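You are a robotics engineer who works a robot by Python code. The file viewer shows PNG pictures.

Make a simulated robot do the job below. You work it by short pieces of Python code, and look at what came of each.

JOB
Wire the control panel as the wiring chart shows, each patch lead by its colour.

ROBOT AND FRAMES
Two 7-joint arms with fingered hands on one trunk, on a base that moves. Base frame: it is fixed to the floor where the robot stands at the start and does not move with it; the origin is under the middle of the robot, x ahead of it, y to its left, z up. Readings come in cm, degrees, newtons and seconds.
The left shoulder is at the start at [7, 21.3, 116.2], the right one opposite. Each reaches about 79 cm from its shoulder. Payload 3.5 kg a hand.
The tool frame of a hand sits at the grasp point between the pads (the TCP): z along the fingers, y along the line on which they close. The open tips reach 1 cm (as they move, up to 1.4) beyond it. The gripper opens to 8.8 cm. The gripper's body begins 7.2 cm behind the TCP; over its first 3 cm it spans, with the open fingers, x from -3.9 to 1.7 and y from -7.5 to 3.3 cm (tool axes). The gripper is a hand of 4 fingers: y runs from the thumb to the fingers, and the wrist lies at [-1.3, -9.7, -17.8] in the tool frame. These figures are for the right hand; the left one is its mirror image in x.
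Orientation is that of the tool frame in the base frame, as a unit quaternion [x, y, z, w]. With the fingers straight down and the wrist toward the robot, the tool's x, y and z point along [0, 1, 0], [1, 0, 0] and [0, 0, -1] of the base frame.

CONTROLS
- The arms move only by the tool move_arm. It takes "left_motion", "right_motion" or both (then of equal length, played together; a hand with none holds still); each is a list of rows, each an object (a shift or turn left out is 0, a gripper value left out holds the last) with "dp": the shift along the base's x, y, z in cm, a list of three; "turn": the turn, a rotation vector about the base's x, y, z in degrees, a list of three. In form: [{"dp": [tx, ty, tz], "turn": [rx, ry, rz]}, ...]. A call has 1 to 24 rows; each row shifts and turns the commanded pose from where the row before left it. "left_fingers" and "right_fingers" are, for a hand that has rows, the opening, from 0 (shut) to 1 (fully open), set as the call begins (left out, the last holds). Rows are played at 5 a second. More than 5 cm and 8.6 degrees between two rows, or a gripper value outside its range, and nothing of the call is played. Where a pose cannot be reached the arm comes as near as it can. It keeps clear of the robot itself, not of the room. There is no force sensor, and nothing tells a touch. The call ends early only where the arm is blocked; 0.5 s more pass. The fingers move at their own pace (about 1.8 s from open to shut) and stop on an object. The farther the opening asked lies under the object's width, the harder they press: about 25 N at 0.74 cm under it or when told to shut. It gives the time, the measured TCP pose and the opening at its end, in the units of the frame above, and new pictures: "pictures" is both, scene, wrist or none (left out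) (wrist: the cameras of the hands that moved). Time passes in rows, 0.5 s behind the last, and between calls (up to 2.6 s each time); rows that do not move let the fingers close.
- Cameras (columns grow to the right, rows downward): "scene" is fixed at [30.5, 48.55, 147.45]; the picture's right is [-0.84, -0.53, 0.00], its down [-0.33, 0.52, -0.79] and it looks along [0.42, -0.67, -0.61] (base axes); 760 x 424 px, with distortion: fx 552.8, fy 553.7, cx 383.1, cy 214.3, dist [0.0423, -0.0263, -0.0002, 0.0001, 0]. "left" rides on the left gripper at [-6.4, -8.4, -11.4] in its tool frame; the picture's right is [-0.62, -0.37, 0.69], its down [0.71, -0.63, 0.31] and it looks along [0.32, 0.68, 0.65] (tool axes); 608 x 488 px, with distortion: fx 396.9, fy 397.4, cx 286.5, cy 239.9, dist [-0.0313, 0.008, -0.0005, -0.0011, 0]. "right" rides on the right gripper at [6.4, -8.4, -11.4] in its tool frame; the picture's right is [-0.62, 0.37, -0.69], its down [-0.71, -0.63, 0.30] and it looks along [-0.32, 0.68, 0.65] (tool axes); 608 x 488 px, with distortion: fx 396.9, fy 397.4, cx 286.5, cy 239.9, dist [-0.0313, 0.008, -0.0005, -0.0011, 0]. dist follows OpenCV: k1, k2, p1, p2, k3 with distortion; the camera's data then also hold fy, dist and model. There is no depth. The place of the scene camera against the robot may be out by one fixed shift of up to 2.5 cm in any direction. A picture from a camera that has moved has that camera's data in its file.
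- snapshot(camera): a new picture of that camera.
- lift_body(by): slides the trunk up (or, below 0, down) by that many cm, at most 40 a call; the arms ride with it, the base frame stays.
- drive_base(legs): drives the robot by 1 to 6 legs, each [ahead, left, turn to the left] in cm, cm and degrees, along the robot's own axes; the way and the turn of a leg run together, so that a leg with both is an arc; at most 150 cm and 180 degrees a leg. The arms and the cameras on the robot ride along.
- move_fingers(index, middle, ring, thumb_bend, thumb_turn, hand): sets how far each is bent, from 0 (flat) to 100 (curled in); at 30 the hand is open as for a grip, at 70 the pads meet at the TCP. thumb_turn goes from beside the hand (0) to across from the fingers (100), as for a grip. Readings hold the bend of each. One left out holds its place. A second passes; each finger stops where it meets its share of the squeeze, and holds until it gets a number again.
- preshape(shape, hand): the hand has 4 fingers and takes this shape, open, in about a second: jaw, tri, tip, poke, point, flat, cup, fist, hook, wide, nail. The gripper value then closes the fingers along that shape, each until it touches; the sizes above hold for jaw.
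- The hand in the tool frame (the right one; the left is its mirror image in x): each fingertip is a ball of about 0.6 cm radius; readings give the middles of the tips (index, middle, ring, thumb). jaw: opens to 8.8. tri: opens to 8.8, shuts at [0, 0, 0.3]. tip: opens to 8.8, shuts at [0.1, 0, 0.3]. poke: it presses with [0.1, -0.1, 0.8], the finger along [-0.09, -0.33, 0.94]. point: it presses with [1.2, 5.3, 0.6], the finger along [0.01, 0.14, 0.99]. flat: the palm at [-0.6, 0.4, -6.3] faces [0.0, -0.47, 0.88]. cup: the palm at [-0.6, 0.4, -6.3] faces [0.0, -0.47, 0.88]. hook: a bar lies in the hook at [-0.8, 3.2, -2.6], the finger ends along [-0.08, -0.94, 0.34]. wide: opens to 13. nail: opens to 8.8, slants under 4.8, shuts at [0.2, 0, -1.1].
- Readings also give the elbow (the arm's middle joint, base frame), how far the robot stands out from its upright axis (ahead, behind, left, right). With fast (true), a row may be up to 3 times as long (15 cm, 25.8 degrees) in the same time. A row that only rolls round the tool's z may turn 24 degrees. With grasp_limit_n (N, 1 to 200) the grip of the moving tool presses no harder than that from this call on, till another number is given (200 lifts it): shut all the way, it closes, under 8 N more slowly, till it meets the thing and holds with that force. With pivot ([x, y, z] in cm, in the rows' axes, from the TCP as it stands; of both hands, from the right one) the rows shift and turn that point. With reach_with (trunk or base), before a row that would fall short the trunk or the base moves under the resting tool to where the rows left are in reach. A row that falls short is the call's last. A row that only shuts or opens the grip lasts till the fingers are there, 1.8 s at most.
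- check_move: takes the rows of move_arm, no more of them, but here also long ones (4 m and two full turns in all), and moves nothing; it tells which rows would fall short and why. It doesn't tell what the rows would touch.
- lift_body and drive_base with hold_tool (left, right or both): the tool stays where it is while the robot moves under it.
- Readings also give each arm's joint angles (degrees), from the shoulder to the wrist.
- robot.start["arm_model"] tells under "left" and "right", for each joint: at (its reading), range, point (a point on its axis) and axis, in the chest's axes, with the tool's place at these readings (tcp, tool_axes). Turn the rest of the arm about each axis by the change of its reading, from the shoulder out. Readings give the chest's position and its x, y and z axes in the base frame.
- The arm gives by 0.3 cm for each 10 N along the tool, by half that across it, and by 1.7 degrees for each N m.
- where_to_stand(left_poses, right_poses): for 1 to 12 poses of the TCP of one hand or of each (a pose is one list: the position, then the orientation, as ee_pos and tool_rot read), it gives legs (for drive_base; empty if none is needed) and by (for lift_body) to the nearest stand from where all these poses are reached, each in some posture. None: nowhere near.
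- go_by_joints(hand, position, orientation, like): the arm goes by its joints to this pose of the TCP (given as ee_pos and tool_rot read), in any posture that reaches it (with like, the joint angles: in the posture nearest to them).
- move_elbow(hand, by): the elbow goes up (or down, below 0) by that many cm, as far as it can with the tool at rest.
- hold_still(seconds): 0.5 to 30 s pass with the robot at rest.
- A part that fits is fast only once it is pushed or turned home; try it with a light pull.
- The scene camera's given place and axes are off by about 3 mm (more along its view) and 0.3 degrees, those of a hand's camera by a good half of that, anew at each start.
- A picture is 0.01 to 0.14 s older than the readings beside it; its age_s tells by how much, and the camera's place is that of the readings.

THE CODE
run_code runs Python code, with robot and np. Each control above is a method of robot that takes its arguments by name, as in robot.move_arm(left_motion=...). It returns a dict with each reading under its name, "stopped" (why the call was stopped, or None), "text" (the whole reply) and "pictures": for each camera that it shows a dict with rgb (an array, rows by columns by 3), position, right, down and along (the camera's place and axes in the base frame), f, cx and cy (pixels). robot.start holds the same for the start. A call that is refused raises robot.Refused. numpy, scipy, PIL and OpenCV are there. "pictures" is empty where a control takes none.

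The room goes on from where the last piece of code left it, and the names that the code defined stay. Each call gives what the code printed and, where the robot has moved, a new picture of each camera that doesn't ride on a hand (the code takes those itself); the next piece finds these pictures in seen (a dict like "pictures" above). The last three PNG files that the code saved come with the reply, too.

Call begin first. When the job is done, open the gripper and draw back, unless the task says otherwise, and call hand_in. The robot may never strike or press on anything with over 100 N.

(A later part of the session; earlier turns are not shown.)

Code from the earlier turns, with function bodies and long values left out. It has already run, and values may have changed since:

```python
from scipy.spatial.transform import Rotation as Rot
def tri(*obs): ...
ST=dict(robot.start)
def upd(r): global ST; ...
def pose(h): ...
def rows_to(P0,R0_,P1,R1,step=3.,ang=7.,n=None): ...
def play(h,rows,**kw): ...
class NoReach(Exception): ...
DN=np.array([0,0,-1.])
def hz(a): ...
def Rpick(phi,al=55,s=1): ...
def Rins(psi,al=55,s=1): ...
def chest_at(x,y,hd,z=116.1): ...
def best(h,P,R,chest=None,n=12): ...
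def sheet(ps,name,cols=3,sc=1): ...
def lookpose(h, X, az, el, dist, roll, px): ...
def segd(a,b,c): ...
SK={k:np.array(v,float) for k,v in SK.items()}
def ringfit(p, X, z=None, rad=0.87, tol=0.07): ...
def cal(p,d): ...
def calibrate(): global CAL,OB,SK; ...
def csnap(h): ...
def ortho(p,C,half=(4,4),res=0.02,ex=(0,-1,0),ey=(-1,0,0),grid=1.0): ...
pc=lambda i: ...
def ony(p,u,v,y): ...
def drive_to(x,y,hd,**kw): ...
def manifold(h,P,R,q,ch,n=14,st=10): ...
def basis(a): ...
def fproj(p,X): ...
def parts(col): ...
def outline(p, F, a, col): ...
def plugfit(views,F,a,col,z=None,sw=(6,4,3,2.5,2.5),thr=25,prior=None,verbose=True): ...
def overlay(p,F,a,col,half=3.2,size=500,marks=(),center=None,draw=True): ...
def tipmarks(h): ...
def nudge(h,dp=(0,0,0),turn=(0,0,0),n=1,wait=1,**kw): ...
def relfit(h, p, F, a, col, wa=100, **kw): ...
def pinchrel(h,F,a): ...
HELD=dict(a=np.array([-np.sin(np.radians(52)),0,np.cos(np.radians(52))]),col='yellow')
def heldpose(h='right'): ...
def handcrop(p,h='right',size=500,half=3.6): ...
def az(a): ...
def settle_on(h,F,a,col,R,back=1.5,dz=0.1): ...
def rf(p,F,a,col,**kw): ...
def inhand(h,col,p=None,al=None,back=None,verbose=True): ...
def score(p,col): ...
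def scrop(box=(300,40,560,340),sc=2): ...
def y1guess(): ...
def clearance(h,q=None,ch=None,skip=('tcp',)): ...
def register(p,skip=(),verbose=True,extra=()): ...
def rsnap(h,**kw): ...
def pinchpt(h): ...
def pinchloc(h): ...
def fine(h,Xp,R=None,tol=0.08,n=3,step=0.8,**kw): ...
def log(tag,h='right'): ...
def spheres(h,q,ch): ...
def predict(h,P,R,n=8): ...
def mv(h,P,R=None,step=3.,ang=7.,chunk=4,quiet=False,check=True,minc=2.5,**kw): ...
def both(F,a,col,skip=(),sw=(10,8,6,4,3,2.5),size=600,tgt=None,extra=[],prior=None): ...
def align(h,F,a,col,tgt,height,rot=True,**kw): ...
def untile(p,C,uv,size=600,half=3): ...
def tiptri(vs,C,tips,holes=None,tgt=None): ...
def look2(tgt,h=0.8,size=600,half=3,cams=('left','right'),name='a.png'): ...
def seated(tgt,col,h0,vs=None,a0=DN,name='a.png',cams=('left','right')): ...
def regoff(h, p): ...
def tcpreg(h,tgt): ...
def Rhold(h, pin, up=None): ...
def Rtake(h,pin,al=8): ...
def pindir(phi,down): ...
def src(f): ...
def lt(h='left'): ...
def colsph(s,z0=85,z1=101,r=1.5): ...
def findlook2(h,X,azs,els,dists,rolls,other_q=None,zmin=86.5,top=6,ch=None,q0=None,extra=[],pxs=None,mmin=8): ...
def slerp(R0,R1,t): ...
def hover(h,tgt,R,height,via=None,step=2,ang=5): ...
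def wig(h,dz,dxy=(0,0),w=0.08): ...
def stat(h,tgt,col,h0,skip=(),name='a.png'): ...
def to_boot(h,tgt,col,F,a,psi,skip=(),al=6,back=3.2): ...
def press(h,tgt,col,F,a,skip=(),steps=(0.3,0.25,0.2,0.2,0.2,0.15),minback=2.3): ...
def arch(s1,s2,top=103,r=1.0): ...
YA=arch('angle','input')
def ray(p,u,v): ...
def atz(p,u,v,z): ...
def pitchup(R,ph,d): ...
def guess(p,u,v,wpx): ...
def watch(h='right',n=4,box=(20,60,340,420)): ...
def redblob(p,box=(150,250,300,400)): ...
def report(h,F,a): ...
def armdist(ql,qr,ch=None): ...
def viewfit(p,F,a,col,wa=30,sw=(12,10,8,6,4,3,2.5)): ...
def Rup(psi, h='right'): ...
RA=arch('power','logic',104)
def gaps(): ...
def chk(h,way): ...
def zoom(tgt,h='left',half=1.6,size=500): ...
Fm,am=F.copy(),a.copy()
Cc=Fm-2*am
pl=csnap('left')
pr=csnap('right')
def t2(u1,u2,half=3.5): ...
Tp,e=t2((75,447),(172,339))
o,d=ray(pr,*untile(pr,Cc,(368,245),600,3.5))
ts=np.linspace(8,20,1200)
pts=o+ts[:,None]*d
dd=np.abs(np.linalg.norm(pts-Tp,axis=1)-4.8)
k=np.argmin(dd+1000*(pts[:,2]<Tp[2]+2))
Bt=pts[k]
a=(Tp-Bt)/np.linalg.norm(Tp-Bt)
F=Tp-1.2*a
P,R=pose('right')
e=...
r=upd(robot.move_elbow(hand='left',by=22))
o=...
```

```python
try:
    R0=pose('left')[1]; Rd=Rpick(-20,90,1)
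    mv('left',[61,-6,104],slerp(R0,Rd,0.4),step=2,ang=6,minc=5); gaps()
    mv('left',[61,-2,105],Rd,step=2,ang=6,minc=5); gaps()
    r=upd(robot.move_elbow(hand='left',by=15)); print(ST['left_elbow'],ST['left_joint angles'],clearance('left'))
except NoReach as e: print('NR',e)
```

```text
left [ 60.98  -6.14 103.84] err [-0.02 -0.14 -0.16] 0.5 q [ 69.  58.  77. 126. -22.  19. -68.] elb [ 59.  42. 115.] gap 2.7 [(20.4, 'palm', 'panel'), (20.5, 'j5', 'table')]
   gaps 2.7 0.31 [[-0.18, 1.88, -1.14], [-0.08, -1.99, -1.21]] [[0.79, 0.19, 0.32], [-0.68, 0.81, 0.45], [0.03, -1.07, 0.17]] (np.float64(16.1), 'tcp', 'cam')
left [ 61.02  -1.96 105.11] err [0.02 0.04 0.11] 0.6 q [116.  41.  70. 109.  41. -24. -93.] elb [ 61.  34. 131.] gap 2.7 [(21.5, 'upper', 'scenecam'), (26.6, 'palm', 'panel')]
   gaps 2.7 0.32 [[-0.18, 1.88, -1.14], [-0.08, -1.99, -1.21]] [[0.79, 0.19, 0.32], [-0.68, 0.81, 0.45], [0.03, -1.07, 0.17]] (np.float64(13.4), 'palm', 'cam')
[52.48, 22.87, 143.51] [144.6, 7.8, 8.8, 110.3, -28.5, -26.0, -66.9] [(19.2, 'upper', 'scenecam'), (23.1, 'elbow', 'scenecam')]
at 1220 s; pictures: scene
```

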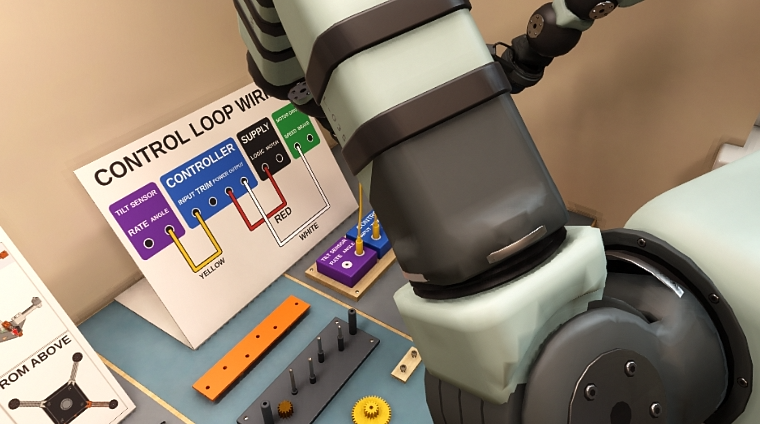

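```python
RI=Rup(33)
try:
    mv('right',[64,-28,103],RI,step=1.2,ang=4); gaps()
    r=upd(robot.lift_body(by=-5.5)); print(ST['chest position'],pose('left')[0],pose('right')[0],clearance('left'),clearance('right')); gaps()
    drive_to(20,8.5,-27,hold_tool='both'); gaps(); print(ST['right_elbow'],ST['left_elbow'],ST['left_joint angles'])
except NoReach as e: print('NR',e)
qr=best('right',SK['speed']+[0,0,2.5],RI)[0][1]; print(qr,clearance('right',qr))
EX=YA+RA+colsph('output',85,101,1.0)
res=findlook2('left',SK['speed']+[0,0,1.5],azs=(-40,-30,-20,-10),els=(18,24,30),dists=(24,27,30,33),rolls=range(-10,101,10),other_q=qr,top=12,zmin=86.5,extra=EX,q0=[100,5,55,100,45,60,-10])
```

```text
right [ 63.93 -28.01 102.95] err [-0.07 -0.01 -0.05] 0.5 q [133.  10.  30.  97.  40.  -1.  25.] elb [ 34. -23. 139.] gap 0.32 [(14.1, 'palm', 'wall'), (16.2, 'elbow', 'wall')]
   gaps 2.7 0.32 [[-0.18, 1.88, -1.14], [-0.08, -1.99, -1.21]] [[0.62, 0.08, 0.35], [-0.68, 0.81, 0.45], [0.03, -1.07, 0.17]] (np.float64(12.1), 'palm', 'cam')
[18.2, 12.4, 115.81] [60.94 -1.88 99.68] [ 63.9  -28.08  97.52] [(21.4, 'palm', 'panel'), (22.2, 'upper', 'scenecam')] [(14.2, 'palm', 'wall'), (16.1, 'elbow', 'wall')]
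   gaps 2.7 0.32 [[-0.18, 1.88, -1.14], [-0.08, -1.99, -1.21]] [[0.62, 0.08, 0.35], [-0.68, 0.81, 0.45], [0.03, -1.07, 0.17]] (np.float64(12.0), 'palm', 'cam')
base [20.19, 8.46, -26.7] [(21.2, 'palm', 'panel'), (24.1, 'palm', 'table')] [(13.6, 'elbow', 'wall'), (14.5, 'palm', 'wall')]
   gaps 2.7 0.32 [[-0.18, 1.88, -1.14], [-0.08, -1.99, -1.21]] [[0.62, 0.08, 0.35], [-0.68, 0.81, 0.45], [0.03, -1.07, 0.17]] (np.float64(12.0), 'palm', 'cam')
[35.46, -25.78, 135.28] [53.43, 21.02, 139.63] [150.4, 10.4, 3.8, 120.8, -29.0, -23.7, -72.5]
[99.57 14.84 50.57 59.87 46.31  6.88 -4.79] [(3.8, 'palm', 'wall'), (6.6, 'cuff', 'wall')]
36 {'az': -40, 'el': 30, 'dist': 27, 'roll': 0, 'px': (450, 170), 'm': 27, 'cl': 7.0} [ 65. -25.  88.] [82.  4. 77. 89. 48. 63. 13.]
37 {'az': -40, 'el': 18, 'dist': 30, 'roll': 30, 'px': (450, 170), 'm': 27, 'cl': 8.9} [ 65. -23.  88.] [ 87.   4.  64.  99.  37.  77. -12.]
37 {'az': -40, 'el': 18, 'dist': 30, 'roll': 40, 'px': (450, 170), 'm': 27, 'cl': 10.0} [ 65. -23.  90.] [ 89.   4.  66.  99.  42.  76. -19.]
37 {'az': -40, 'el': 18, 'dist': 30, 'roll': 50, 'px': (450, 170), 'm': 26, 'cl': 11.2} [ 66. -23.  91.] [ 90.   3.  68.  98.  47.  75. -26.]
39 {'az': -40, 'el': 24, 'dist': 27, 'roll': -10, 'px': (480, 280), 'm': 22, 'cl': 6.0} [ 67. -26.  88.] [84. -1. 58. 88. 18. 81. 12.]
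39 {'az': -40, 'el': 24, 'dist': 30, 'roll': 40, 'px': (450, 170), 'm': 26, 'cl': 11.5} [ 66. -23.  91.] [ 91.   3.  72.  96.  57.  67. -10.]
39 {'az': -40, 'el': 24, 'dist': 30, 'roll': 30, 'px': (450, 170), 'm': 28, 'cl': 10.4} [ 65. -23.  90.] [87.  5. 74. 97. 54. 70. -6.]
39 {'az': -40, 'el': 18, 'dist': 30, 'roll': 60, 'px': (450, 170), 'm': 24, 'cl': 12.2} [ 66. -23.  92.] [ 91.   1.  69.  97.  52.  74. -32.]
39 {'az': -40, 'el': 24, 'dist': 30, 'roll': 20, 'px': (450, 170), 'm': 29, 'cl': 9.4} [ 65. -23.  89.] [84.  6. 75. 98. 49. 72. -2.]
40 {'az': -40, 'el': 24, 'dist': 30, 'roll': 10, 'px': (450, 170), 'm': 30, 'cl': 8.6} [ 64. -23.  88.] [81.  7. 75. 98. 44. 74.  3.]
40 {'az': -40, 'el': 24, 'dist': 30, 'roll': 20, 'px': (480, 280), 'm': 24, 'cl': 10.9} [ 66. -24.  93.] [95.  1. 56. 99. 25. 79. -6.]
40 {'az': -40, 'el': 24, 'dist': 30, 'roll': 10, 'px': (480, 280), 'm': 25, 'cl': 9.8} [ 66. -24.  92.] [91.  2. 58. 98. 26. 82.  1.]
at 1226 s; pictures: scene
```

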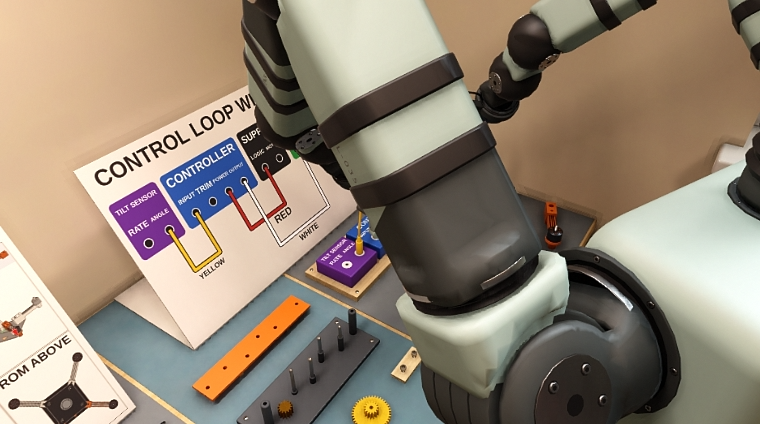

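```python
PL_,RL_=lookpose('left',SK['speed']+[0,0,1.5],-38,21,29,35,(450,170)); print(PL_)
try:
    tipl=HELD['F']+HELD['a']*1.35
    mv('right',SK['speed']+[-3,1.5,6.0]-RI.apply(tipl),RI,step=1.2); gaps()
    hover('right','speed',RI,3.0,step=1.0); gaps()
    R0=pose('left')[1]
    upd(robot.move_elbow(hand='left',by=-8)); print(ST['left_joint angles'])
    mv('left',[63,-10,96],slerp(R0,RL_,0.5),step=2,ang=6,minc=4); gaps()
    mv('left',PL_+[-1,3,3],RL_,step=2,ang=6,minc=4); gaps()
    mv('left',PL_,RL_,step=1.5,ang=6,minc=4); gaps()
except NoReach as e: print('NR',e)
sheet([csnap('left'),csnap('right')],'w.png',cols=2)
```

```text
[ 65.5  -23.57  89.51]
right [ 69.73 -36.44  93.6 ] err [-0.06  0.04 -0.15] 0.1 q [123.   9.  26.  83.  35.  -2.  18.] elb [ 39. -29. 129.] gap 0.32 [(5.8, 'palm', 'wall'), (8.7, 'cuff', 'wall')]
   gaps 2.7 0.32 [[-0.18, 1.88, -1.14], [-0.08, -1.99, -1.21]] [[0.62, 0.08, 0.35], [-0.68, 0.81, 0.45], [0.03, -1.07, 0.17]] (np.float64(19.5), 'palm', 'j5')
right [ 72.81 -37.96  90.74] err [ 0.02  0.02 -0.01] 0.3 q [114.   6.  25.  69.  32.  -6.  16.] elb [ 41. -28. 126.] gap 0.32 [(4.2, 'palm', 'wall'), (7.0, 'cuff', 'wall')]
   gaps 2.7 0.32 [[-0.18, 1.88, -1.14], [-0.08, -1.99, -1.21]] [[0.62, 0.08, 0.35], [-0.68, 0.81, 0.45], [0.03, -1.07, 0.17]] (np.float64(19.5), 'palm', 'j5')
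[136.8, 40.8, 41.6, 121.3, 20.0, -24.4, -85.8]
left [ 63.1  -10.19  96.19] err [ 0.1  -0.19  0.19] 0.4 q [123.  35.  45. 129.  12.  29. -57.] elb [ 63.  28. 128.] gap 2.7 [(17.3, 'palm', 'panel'), (20.2, 'palm', 'table')]
   gaps 2.7 0.32 [[-0.18, 1.88, -1.14], [-0.08, -1.99, -1.21]] [[0.62, 0.08, 0.35], [-0.68, 0.81, 0.45], [0.03, -1.07, 0.17]] (np.float64(15.8), 'palm', 'j5')
left [ 64.29 -20.53  92.51] err [-0.21  0.04  0.  ] 0.3 q [ 94.  -3.  68. 101.  84.  70.  29.] elb [ 60.   7. 117.] gap 2.7 [(13.3, 'palm', 'panel'), (15.2, 'palm', 'table')]
   gaps 2.7 0.32 [[-0.18, 1.88, -1.14], [-0.08, -1.99, -1.21]] [[0.62, 0.08, 0.35], [-0.68, 0.81, 0.45], [0.03, -1.07, 0.17]] (np.float64(9.4), 'j5', 'fore')
left [ 65.51 -23.4   89.5 ] err [ 0.01  0.17 -0.01] 0.3 q [97. -7. 60. 94. 63. 65. 16.] elb [ 59.   6. 117.] gap 2.7 [(10.1, 'palm', 'panel'), (12.1, 'palm', 'table')]
   gaps 2.7 0.32 [[-0.18, 1.88, -1.14], [-0.08, -1.99, -1.21]] [[0.62, 0.08, 0.35], [-0.68, 0.81, 0.45], [0.03, -1.07, 0.17]] (np.float64(9.2), 'j5', 'j5')
at 1241 s; pictures: scene, w.png
```

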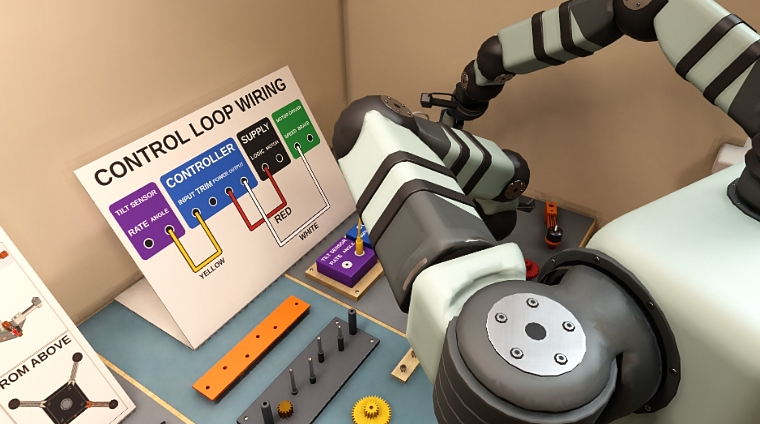

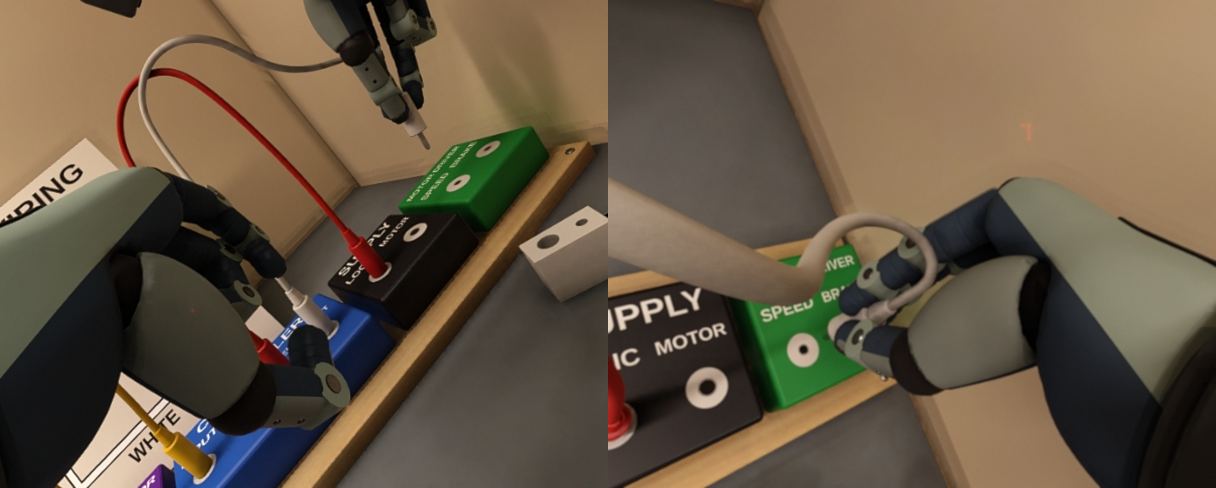

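```python
hover('right','speed',RI,1.3,step=0.6); gaps()
SKP=('input','angle','power','logic','output')
F,a=heldpose('right')
vs,C,ims=look2('speed',h=1.8,name='a.png',half=3.5)
sheet([overlay(p,F,a,'white',size=600,half=3.5,center=C,marks=[SK['speed']]) for p in vs],'b.png',cols=2)
```

```text
right [ 72.89 -38.05  89.09] err [ 0.1  -0.07  0.04] 0.4 q [112.   5.  24.  67.  32.  -6.  16.] elb [ 42. -28. 124.] gap 0.32 [(4.1, 'palm', 'wall'), (7.0, 'cuff', 'wall')]
   gaps 2.7 0.32 [[-0.18, 1.88, -1.14], [-0.08, -1.99, -1.21]] [[0.62, 0.08, 0.35], [-0.68, 0.81, 0.45], [0.03, -1.07, 0.17]] (np.float64(8.6), 'j5', 'fore')
at 1243 s; pictures: scene, a.png, b.png
```

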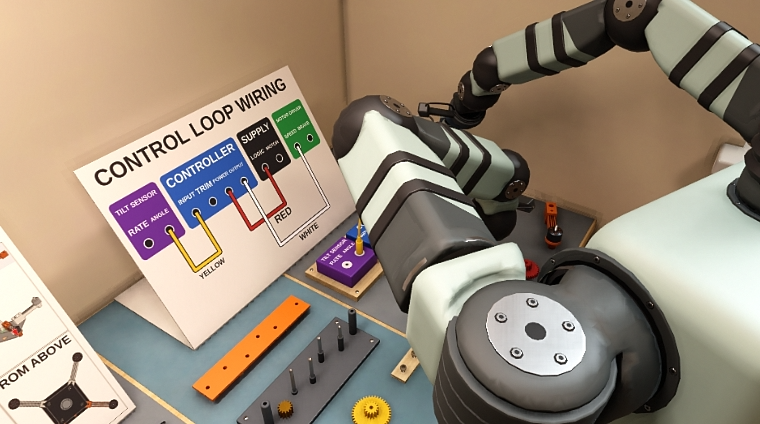

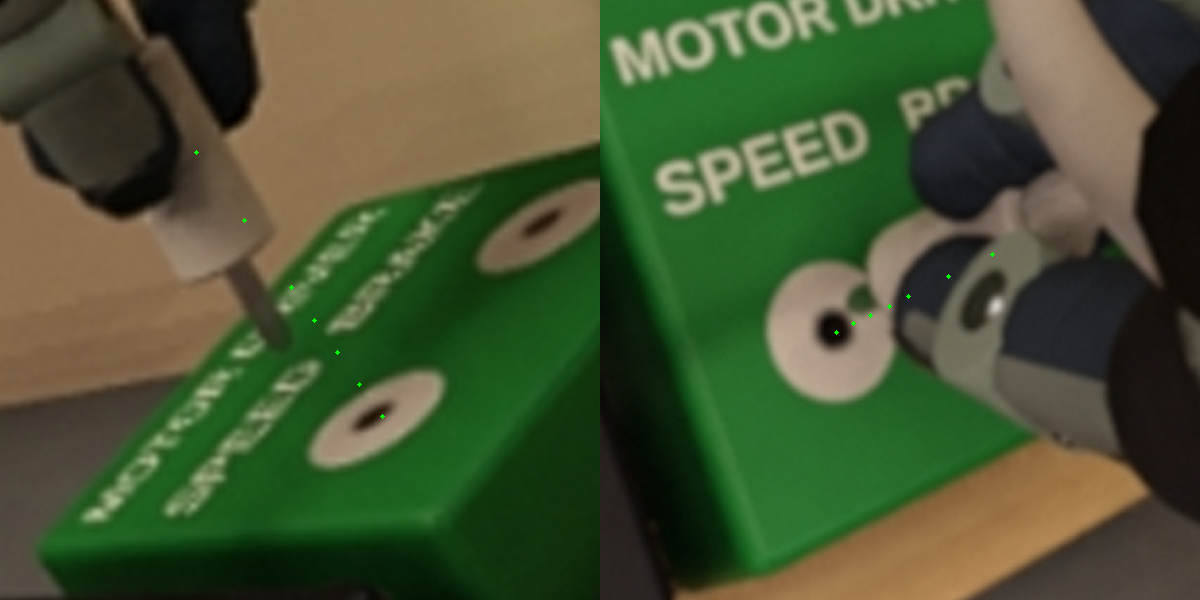

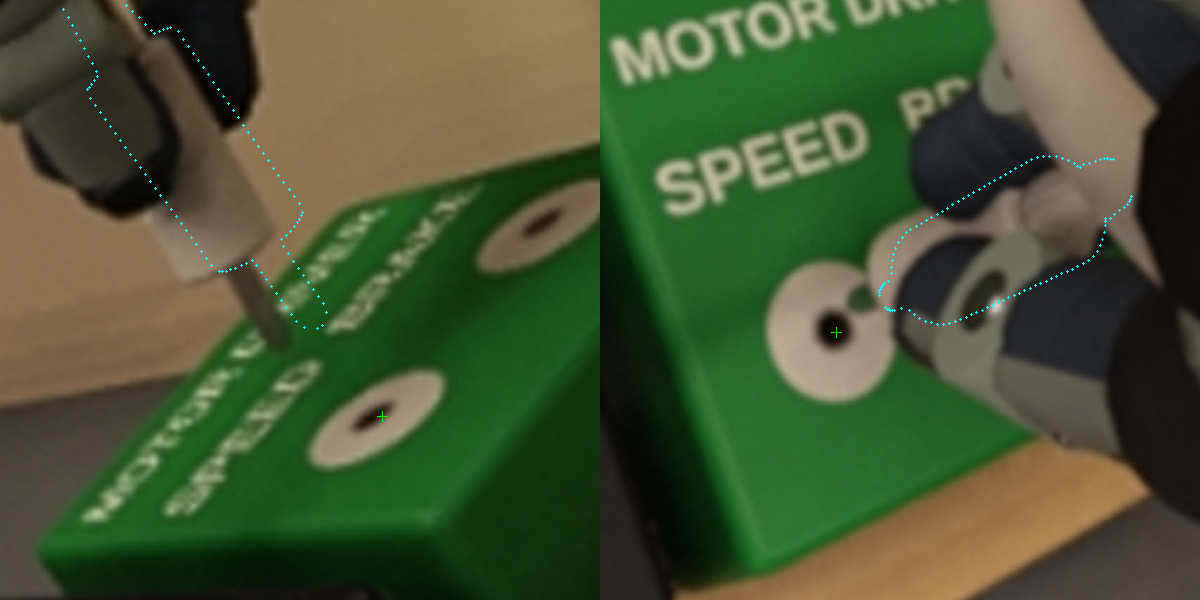

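```python
def manual(vs,C,tips,holes,axes,half=3,size=600):
    U=lambda p,uv:untile(p,C,uv,size,half)
    T,e=tri(*[(p,*U(p,uv)) for p,uv in zip(vs,tips)]); H,e2=tri(*[(p,*U(p,uv)) for p,uv in zip(vs,holes)])
    a=None
    if axes:
        ns=[np.cross(ray(p,*U(p,t))[1],ray(p,*U(p,x))[1]) for p,t,x in zip(vs,tips,axes)]; a=np.cross(*ns); a/=np.linalg.norm(a); a*=-np.sign(a[2])
    print('ball centre rel hole',T-H,e,e2,'axis',a)
    return T-H,a
d,a=manual(vs,C,[(281,338),(262,298)],[(373,417),(233,329)],[(140,97),(462,203)],half=3.5)
```

```text
ball centre rel hole [0.16 0.28 1.51] [0.02 0.02] [0.01 0.01] axis [ 0.01  0.09 -1.  ]
at 1243 s; pictures: none, as the robot has not moved
```

```python
tip=SK['speed']+d+0.17*a; F=tip-1.35*a
F,a=align('right',F,a,'white','speed',0.35); gaps(); print(clearance('right'))
vs,C,ims=look2('speed',h=1.2,name='a.png',half=3)
```

```text
gaps 2.7 0.32 [[-0.18, 1.88, -1.14], [-0.08, -1.99, -1.21]] [[0.62, 0.08, 0.35], [-0.68, 0.81, 0.45], [0.03, -1.07, 0.17]] (np.float64(6.7), 'j5', 'fore')
[(4.9, 'palm', 'wall'), (8.3, 'cuff', 'wall')]
at 1244 s; pictures: scene, a.png
```

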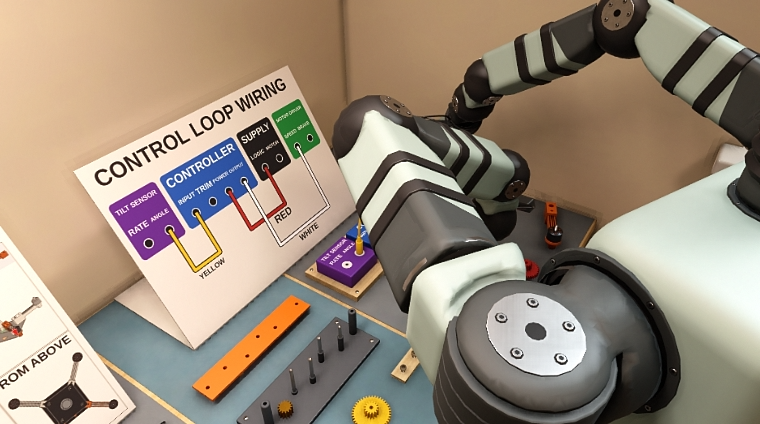

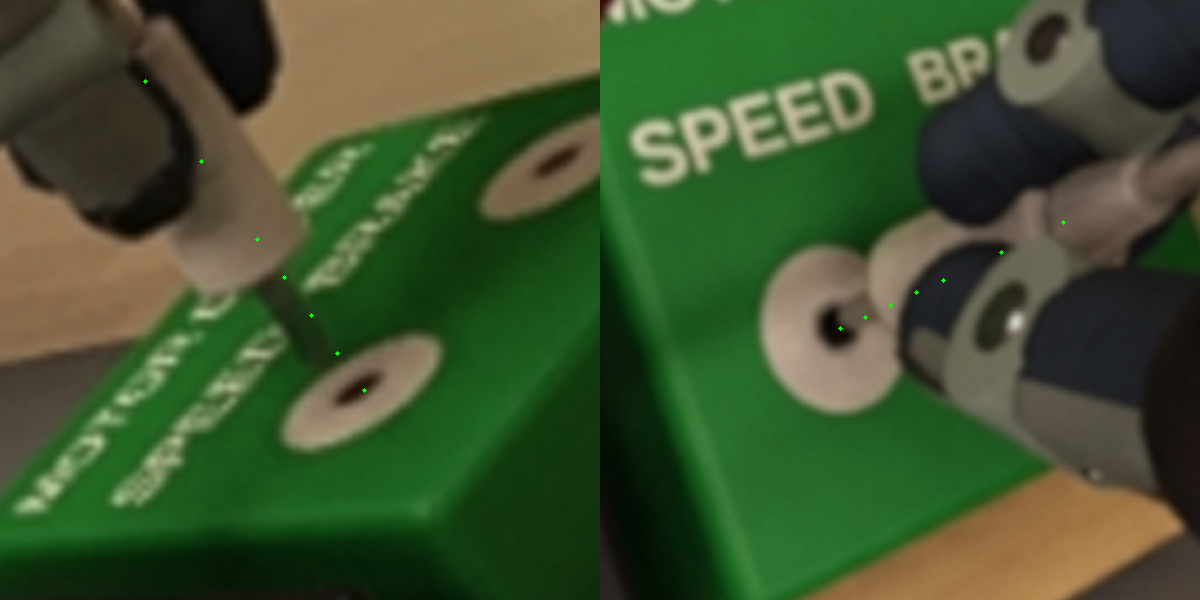

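```python
d,a=manual(vs,C,[(322,352),(256,309)],[(357,390),(236,326)],[(130,75),(540,183)])
nudge('right',[-d[0],-d[1],-(d[2]-0.2)],n=2,wait=2)
vs,C,ims=look2('speed',h=1.2,name='a.png',half=3)
```

```text
ball centre rel hole [0.06 0.04 0.54] [0.02 0.02] [0.01 0.01] axis [ 0.02 -0.   -1.  ]
at 1245 s; pictures: scene, a.png
```

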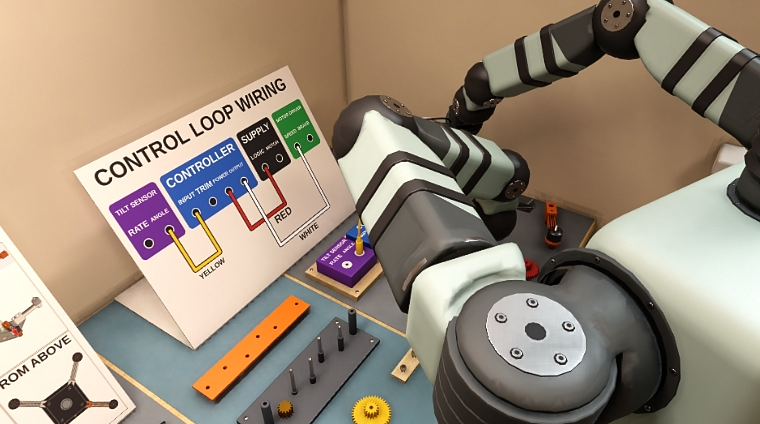

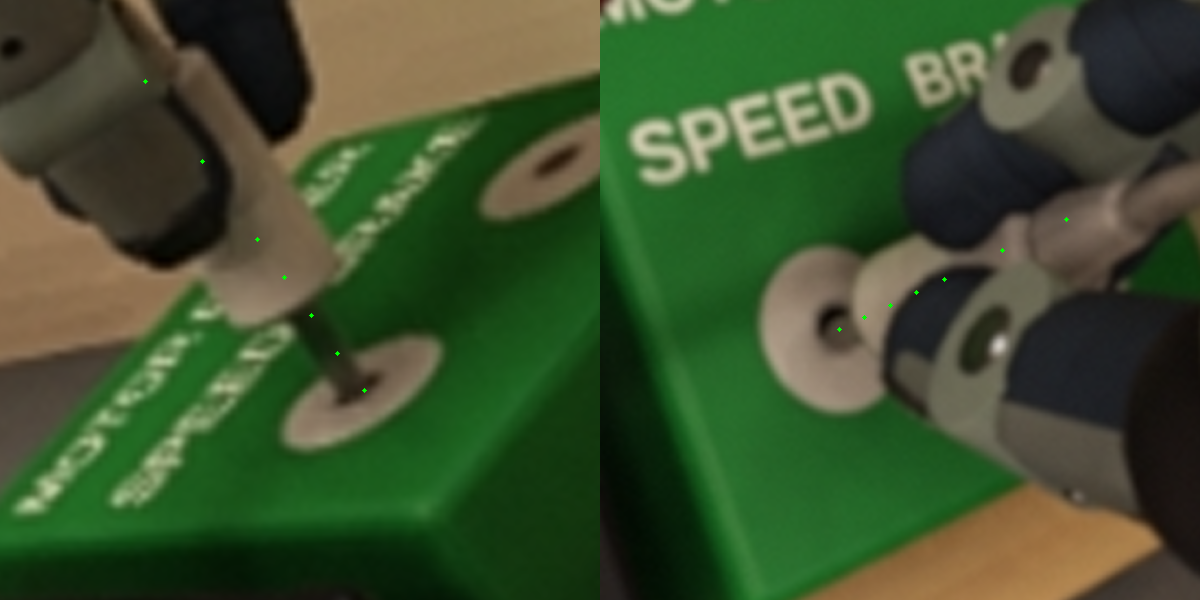

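```python
wig('right',0.35,(0.05,-0.01),w=0.05); gaps()
v1,C,i1=look2('speed',h=1.2,name=None,half=3)
wig('right',0.3,(0,0),w=0.09); gaps()
vs,C,i2=look2('speed',h=1.2,name=None,half=3)
sheet(i1+i2,'a.png',cols=2)
```

```text
gaps 2.7 0.07 [[-0.18, 1.88, -1.14], [-0.08, -1.99, -1.21]] [[0.62, 0.08, 0.35], [-0.67, 0.93, 0.32], [-0.01, -1.05, 0.31]] (np.float64(6.4), 'j5', 'fore')
   gaps 2.7 0.01 [[-0.18, 1.88, -1.14], [-0.08, -1.99, -1.21]] [[0.71, -0.05, 0.2], [-0.7, 0.81, 0.48], [0.01, -1.06, 0.3]] (np.float64(6.3), 'j5', 'fore')
at 1249 s; pictures: scene, a.png
```

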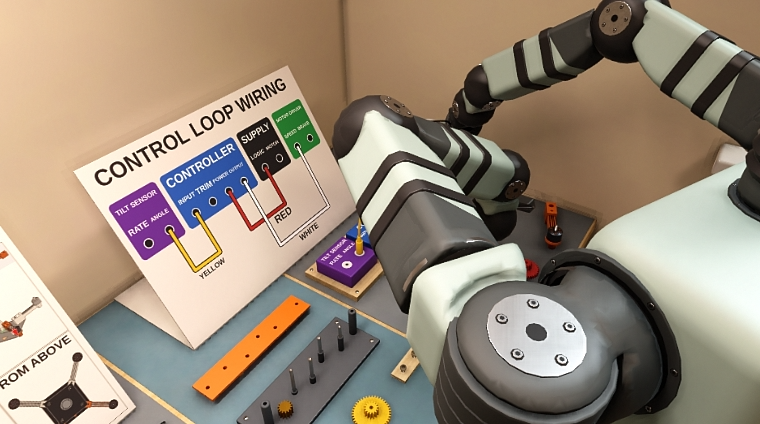

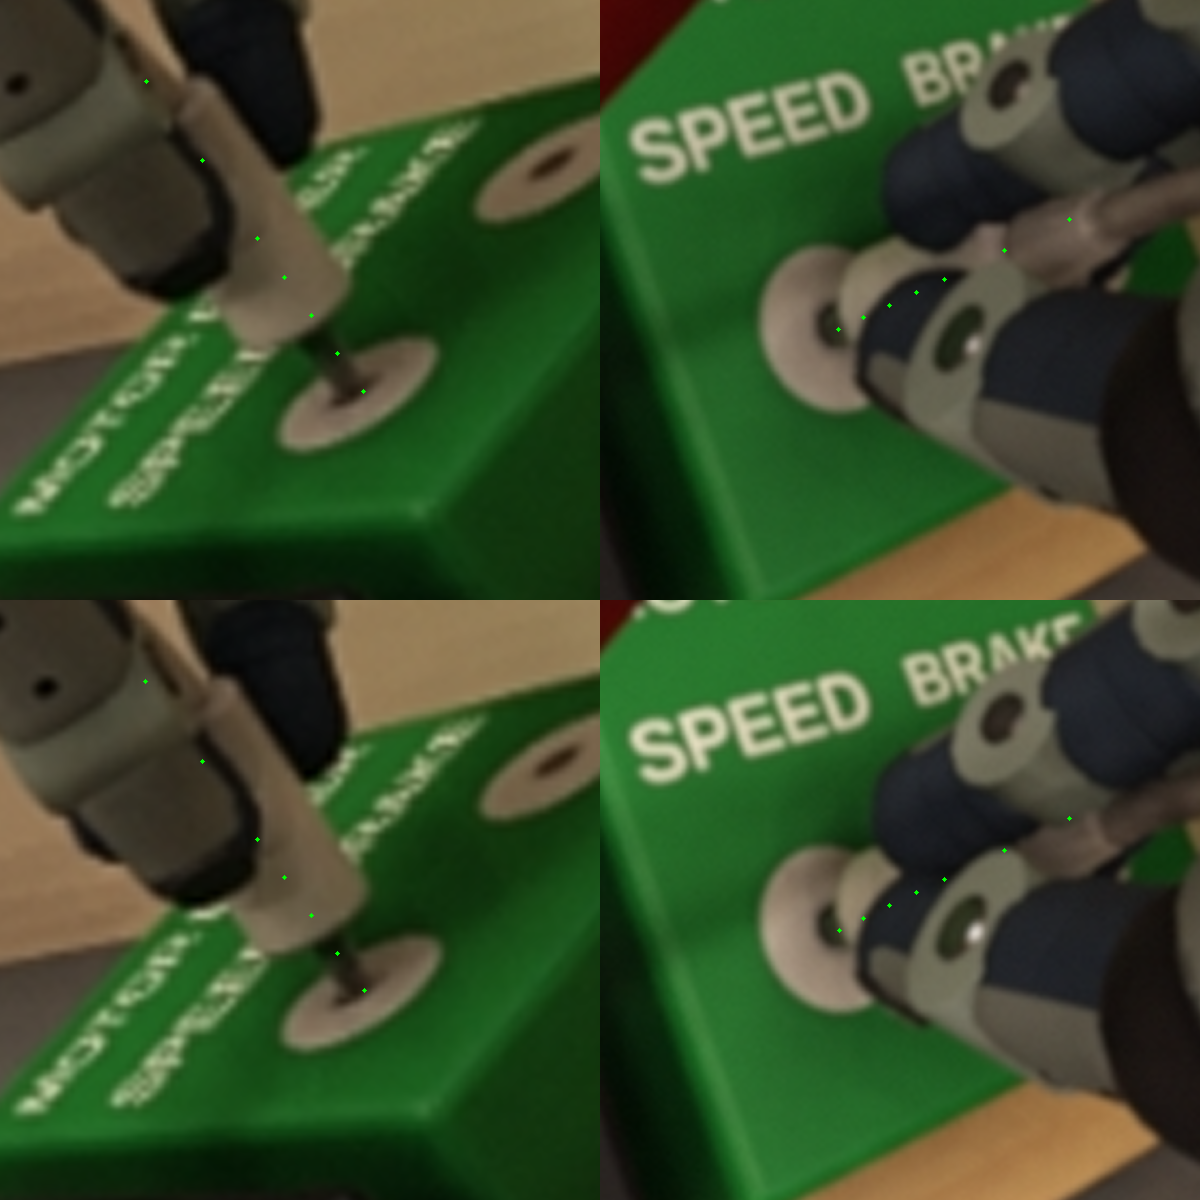

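```python
def tilt_about(h,piv,toward,deg):
    P,R=pose(h); Q=Rot.from_rotvec(np.radians(deg)*np.cross([0,0,1],toward)); Pn=piv+Q.apply(P-piv)
    play(h,rows_to(P,R,Pn,Q*R,n=2)+[{}])
d,a=manual(vs,C,[(357,390),(236,326)],[(357,390),(236,326)],[(172,120),(500,232)])
tw=np.r_[a[:2],0]; deg=np.degrees(np.arcsin(np.linalg.norm(tw))); tw/=np.linalg.norm(tw); print(tw,deg)
tilt_about('right',SK['speed'],tw,min(deg,4.5))
v1,C,i1=look2('speed',h=1.2,name=None,half=3)
wig('right',0.22,(0,0),w=0.08); gaps()
vs,C,i2=look2('speed',h=1.2,name=None,half=3)
sheet(i1+i2,'a.png',cols=2)
```

```text
ball centre rel hole [0. 0. 0.] [0. 0.] [0. 0.] axis [ 0.06 -0.03 -1.  ]
[ 0.88 -0.48  0.  ] 3.9711676598762975
   gaps 2.7 0.01 [[-0.18, 1.88, -1.14], [-0.08, -1.99, -1.21]] [[0.79, -0.18, 0.18], [-0.7, 0.81, 0.48], [0.01, -1.06, 0.3]] (np.float64(6.1), 'j5', 'fore')
at 1251 s; pictures: scene, a.png
```

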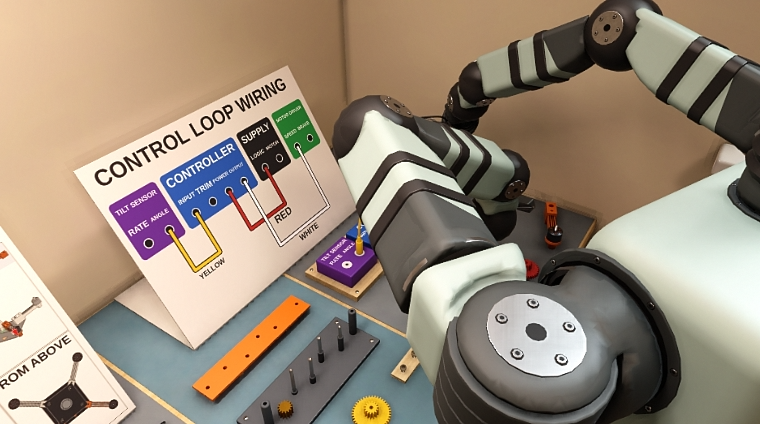

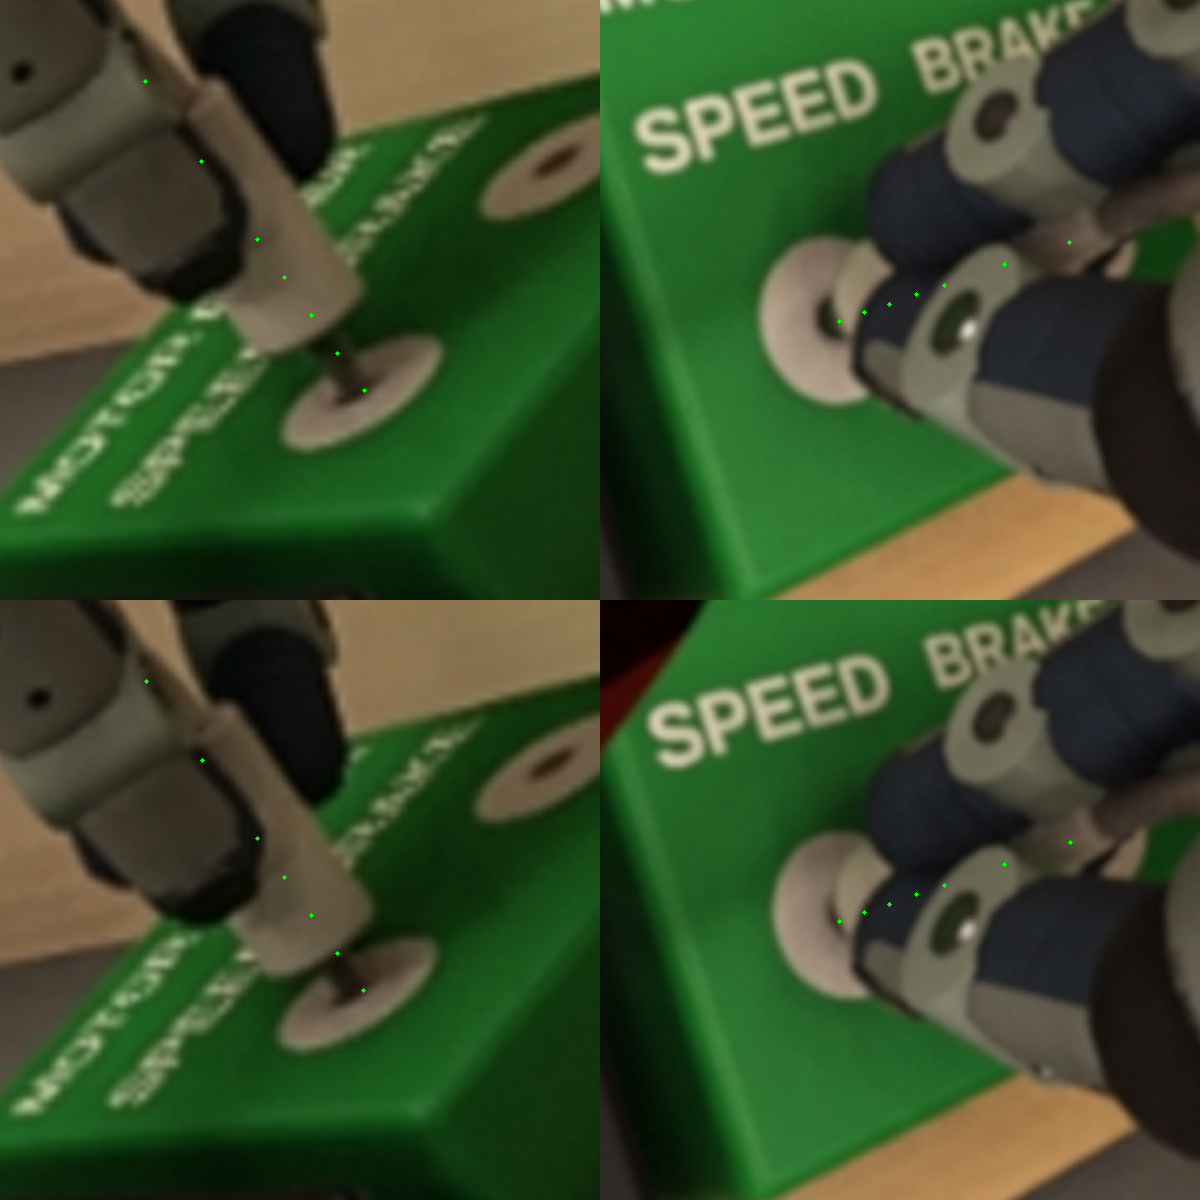

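```python
wig('right',0.2,hz(45)[:2]*0.06,w=0.08); gaps()
v1,C,i1=look2('speed',h=1.8,name=None,half=3.2)
nudge('right',[0,0,0.35],wait=0)
play('right',[{}]*4,fingers=0.28)
fine('right',pinchpt('right')+[0,0,1.2],Rins(33,5,-1),n=1,step=0.5); print(clearance('right'))
vs=[csnap('left'),csnap('right')]
i2=[overlay(p,C,DN,'white',size=600,half=3.2,center=C,draw=False,marks=lt('right')+[SK['speed']]) for p in vs]
sheet(i1+i2,'a.png',cols=2)
```

```text
gaps 2.7 0.01 [[-0.18, 1.88, -1.14], [-0.08, -1.99, -1.21]] [[0.51, -0.23, 0.22], [-0.7, 0.81, 0.48], [0.01, -1.06, 0.3]] (np.float64(6.1), 'j5', 'fore')
  pinch [ 73.   -37.83  88.03] err [0.14 0.1  0.05] 0.3 gap 2.34 (4.9, 'palm', 'wall')
[(4.9, 'palm', 'wall'), (8.3, 'cuff', 'wall')]
at 1257 s; pictures: scene, a.png
```

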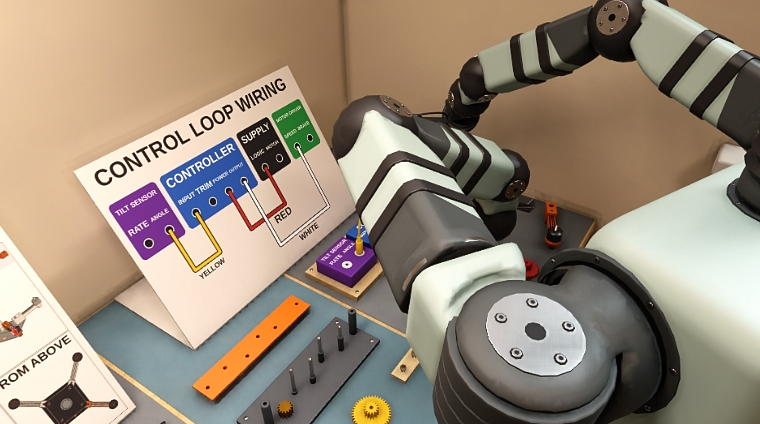

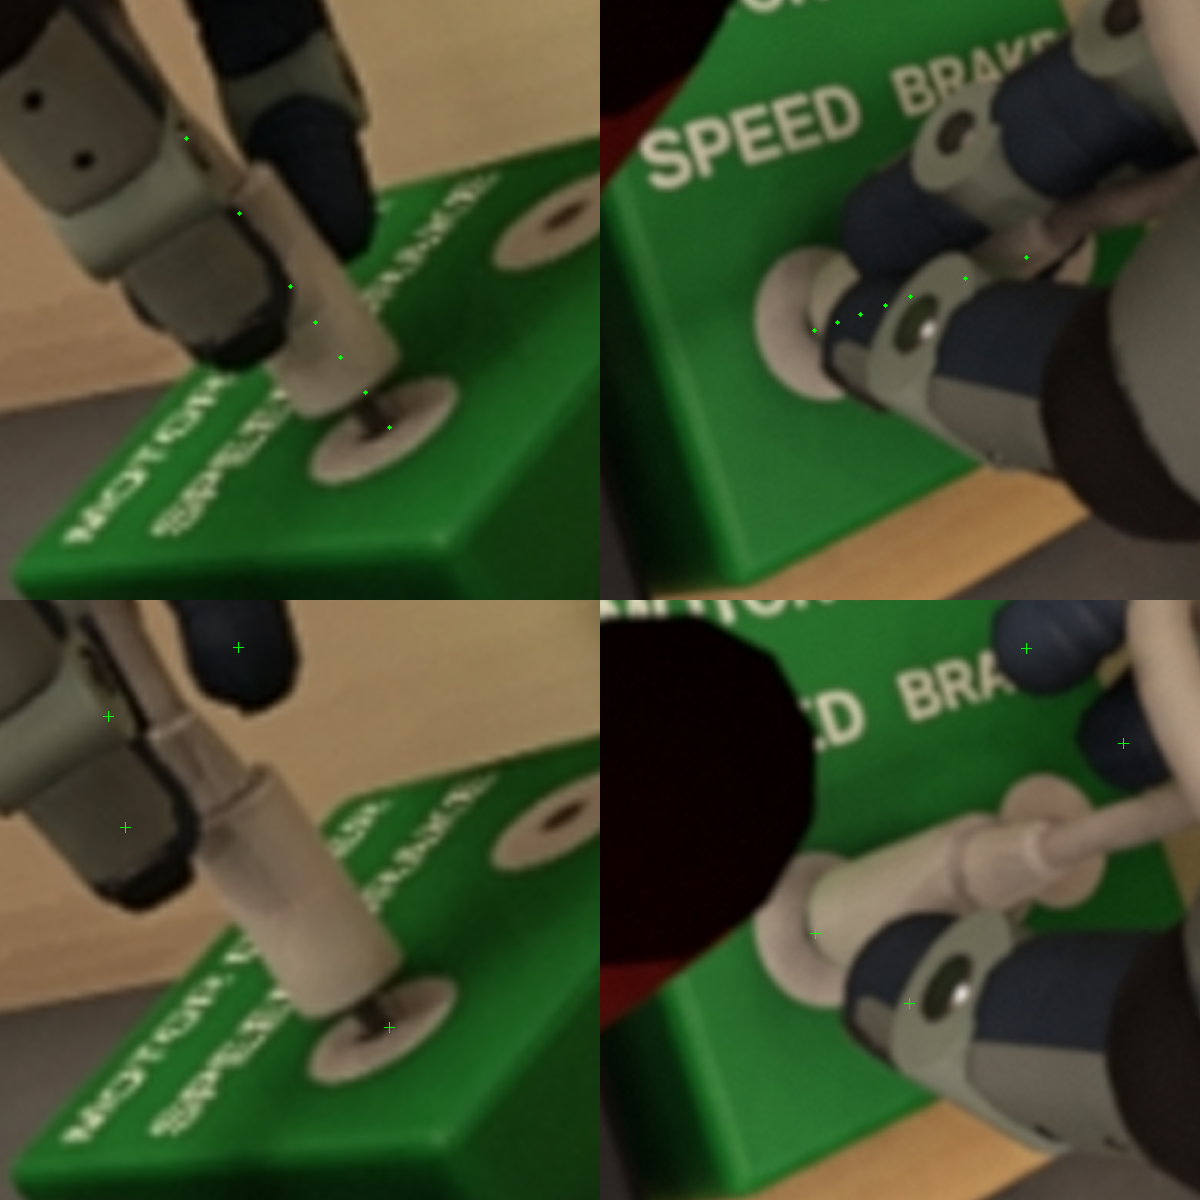

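```python
U=lambda p,uv:untile(p,C,uv,600,3.2)
Bt,e=tri((vs[0],*U(vs[0],(176,135))),(vs[1],*U(vs[1],(440,247)))); Sh,e2=tri((vs[0],*U(vs[0],(224,202))),(vs[1],*U(vs[1],(385,268))))
Hh,e3=tri((vs[0],*U(vs[0],(380,428))),(vs[1],*U(vs[1],(222,330))))
print(Bt,e,Sh,e2,Hh,e3,pinchpt('right'))
G=Sh+(Bt-Sh)*0.62; d=G-pinchpt('right'); print(d, pose('right')[1].inv().apply(d))
nudge('right',d,n=2,wait=1)
v0=[csnap('left'),csnap('right')]
play('right',[{}]*5,fingers=0.0,grasp_limit_n=6); gaps()
vs=[csnap('left'),csnap('right')]
sheet([overlay(p,C,DN,'white',size=600,half=3.2,center=C,draw=False) for p in v0+vs],'a.png',cols=2)
```

```text
[ 72.8  -38.14  88.04] [0.09 0.09] [ 72.8  -38.14  87.13] [0.08 0.08] [ 72.8  -38.09  83.99] [0.06 0.06] [ 73.   -37.83  88.03]
[-0.2  -0.31 -0.33] [-0.37  0.15  0.3 ]
   gaps 2.7 0.36 [[-0.18, 1.88, -1.14], [-0.08, -1.99, -1.21]] [[0.71, 0.54, 0.33], [-0.82, 0.48, 0.28], [-0.04, -0.89, 0.22]] (np.float64(6.5), 'j5', 'fore')
at 1263 s; pictures: scene, a.png
```

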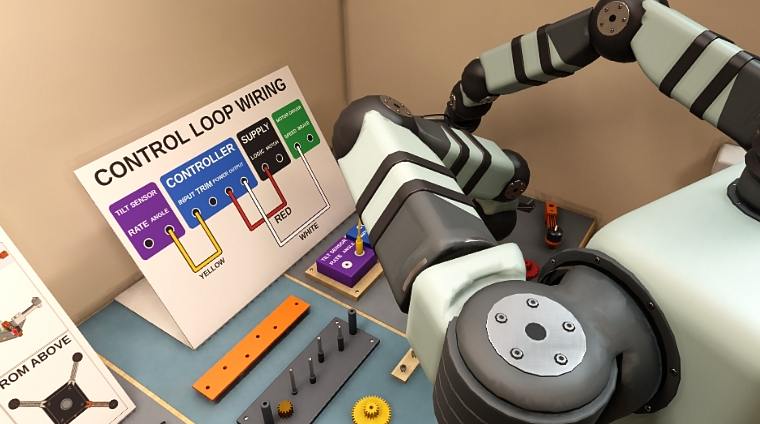

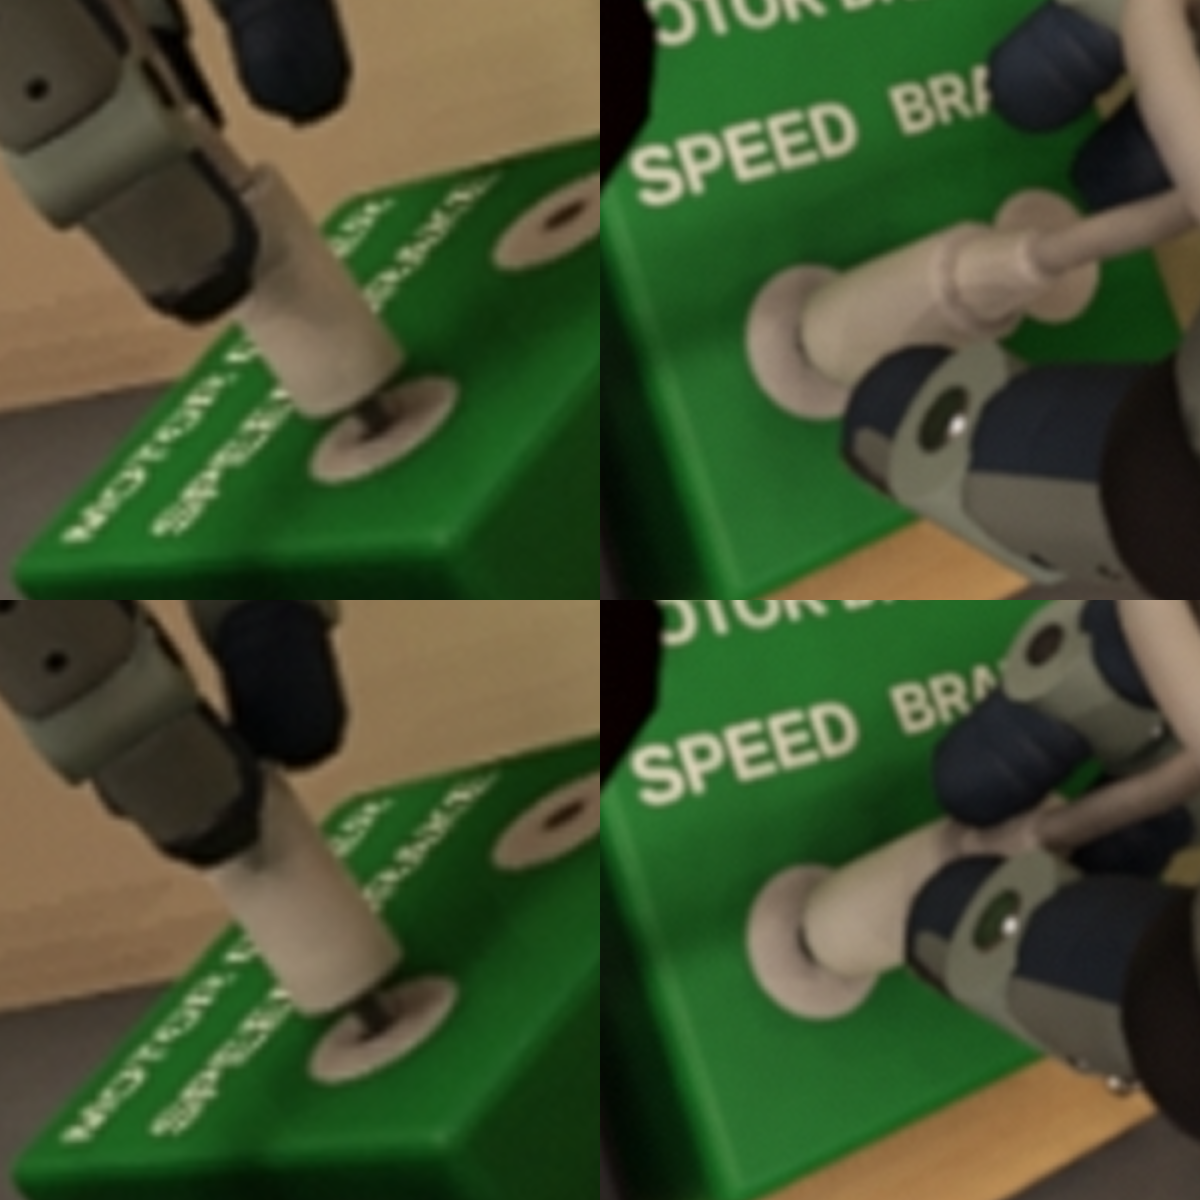

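```python
zs=[]
def z2(h='left'): return overlay(csnap(h),C,DN,'white',size=400,half=2.6,center=SK['speed']+[0,0,1.4],draw=False)
for dz in (0.3,0.25,0.2,0.2,0.2):
    nudge('right',[0,0,-dz],n=2,wait=1); zs.append(z2()); print(pinchpt('right'),np.array(ST['right_fingertips'])[[0,1,3]].tolist())
    f=np.array(ST['right_fingertips'])
    if min(f[0][1],f[1][1])<-0.35: break
zs.append(z2('right'))
sheet(zs,'a.png',cols=3)
```

```text
[ 72.75 -38.16  87.72] [[0.71, 0.54, 0.33], [-0.82, 0.48, 0.28], [-0.04, -0.89, 0.22]]
[ 72.6  -38.21  87.55] [[0.7, 0.49, 0.21], [-0.82, 0.48, 0.28], [-0.04, -0.89, 0.22]]
[ 72.68 -38.18  87.34] [[0.7, 0.49, 0.21], [-0.85, 0.39, 0.17], [-0.04, -0.89, 0.22]]
[ 72.54 -38.04  87.26] [[0.64, 0.53, 0.3], [-0.85, 0.39, 0.17], [-0.04, -0.89, 0.22]]
[ 72.63 -38.07  87.17] [[0.64, 0.53, 0.3], [-0.85, 0.39, 0.17], [-0.04, -0.86, 0.25]]
at 1267 s; pictures: scene, a.png
```

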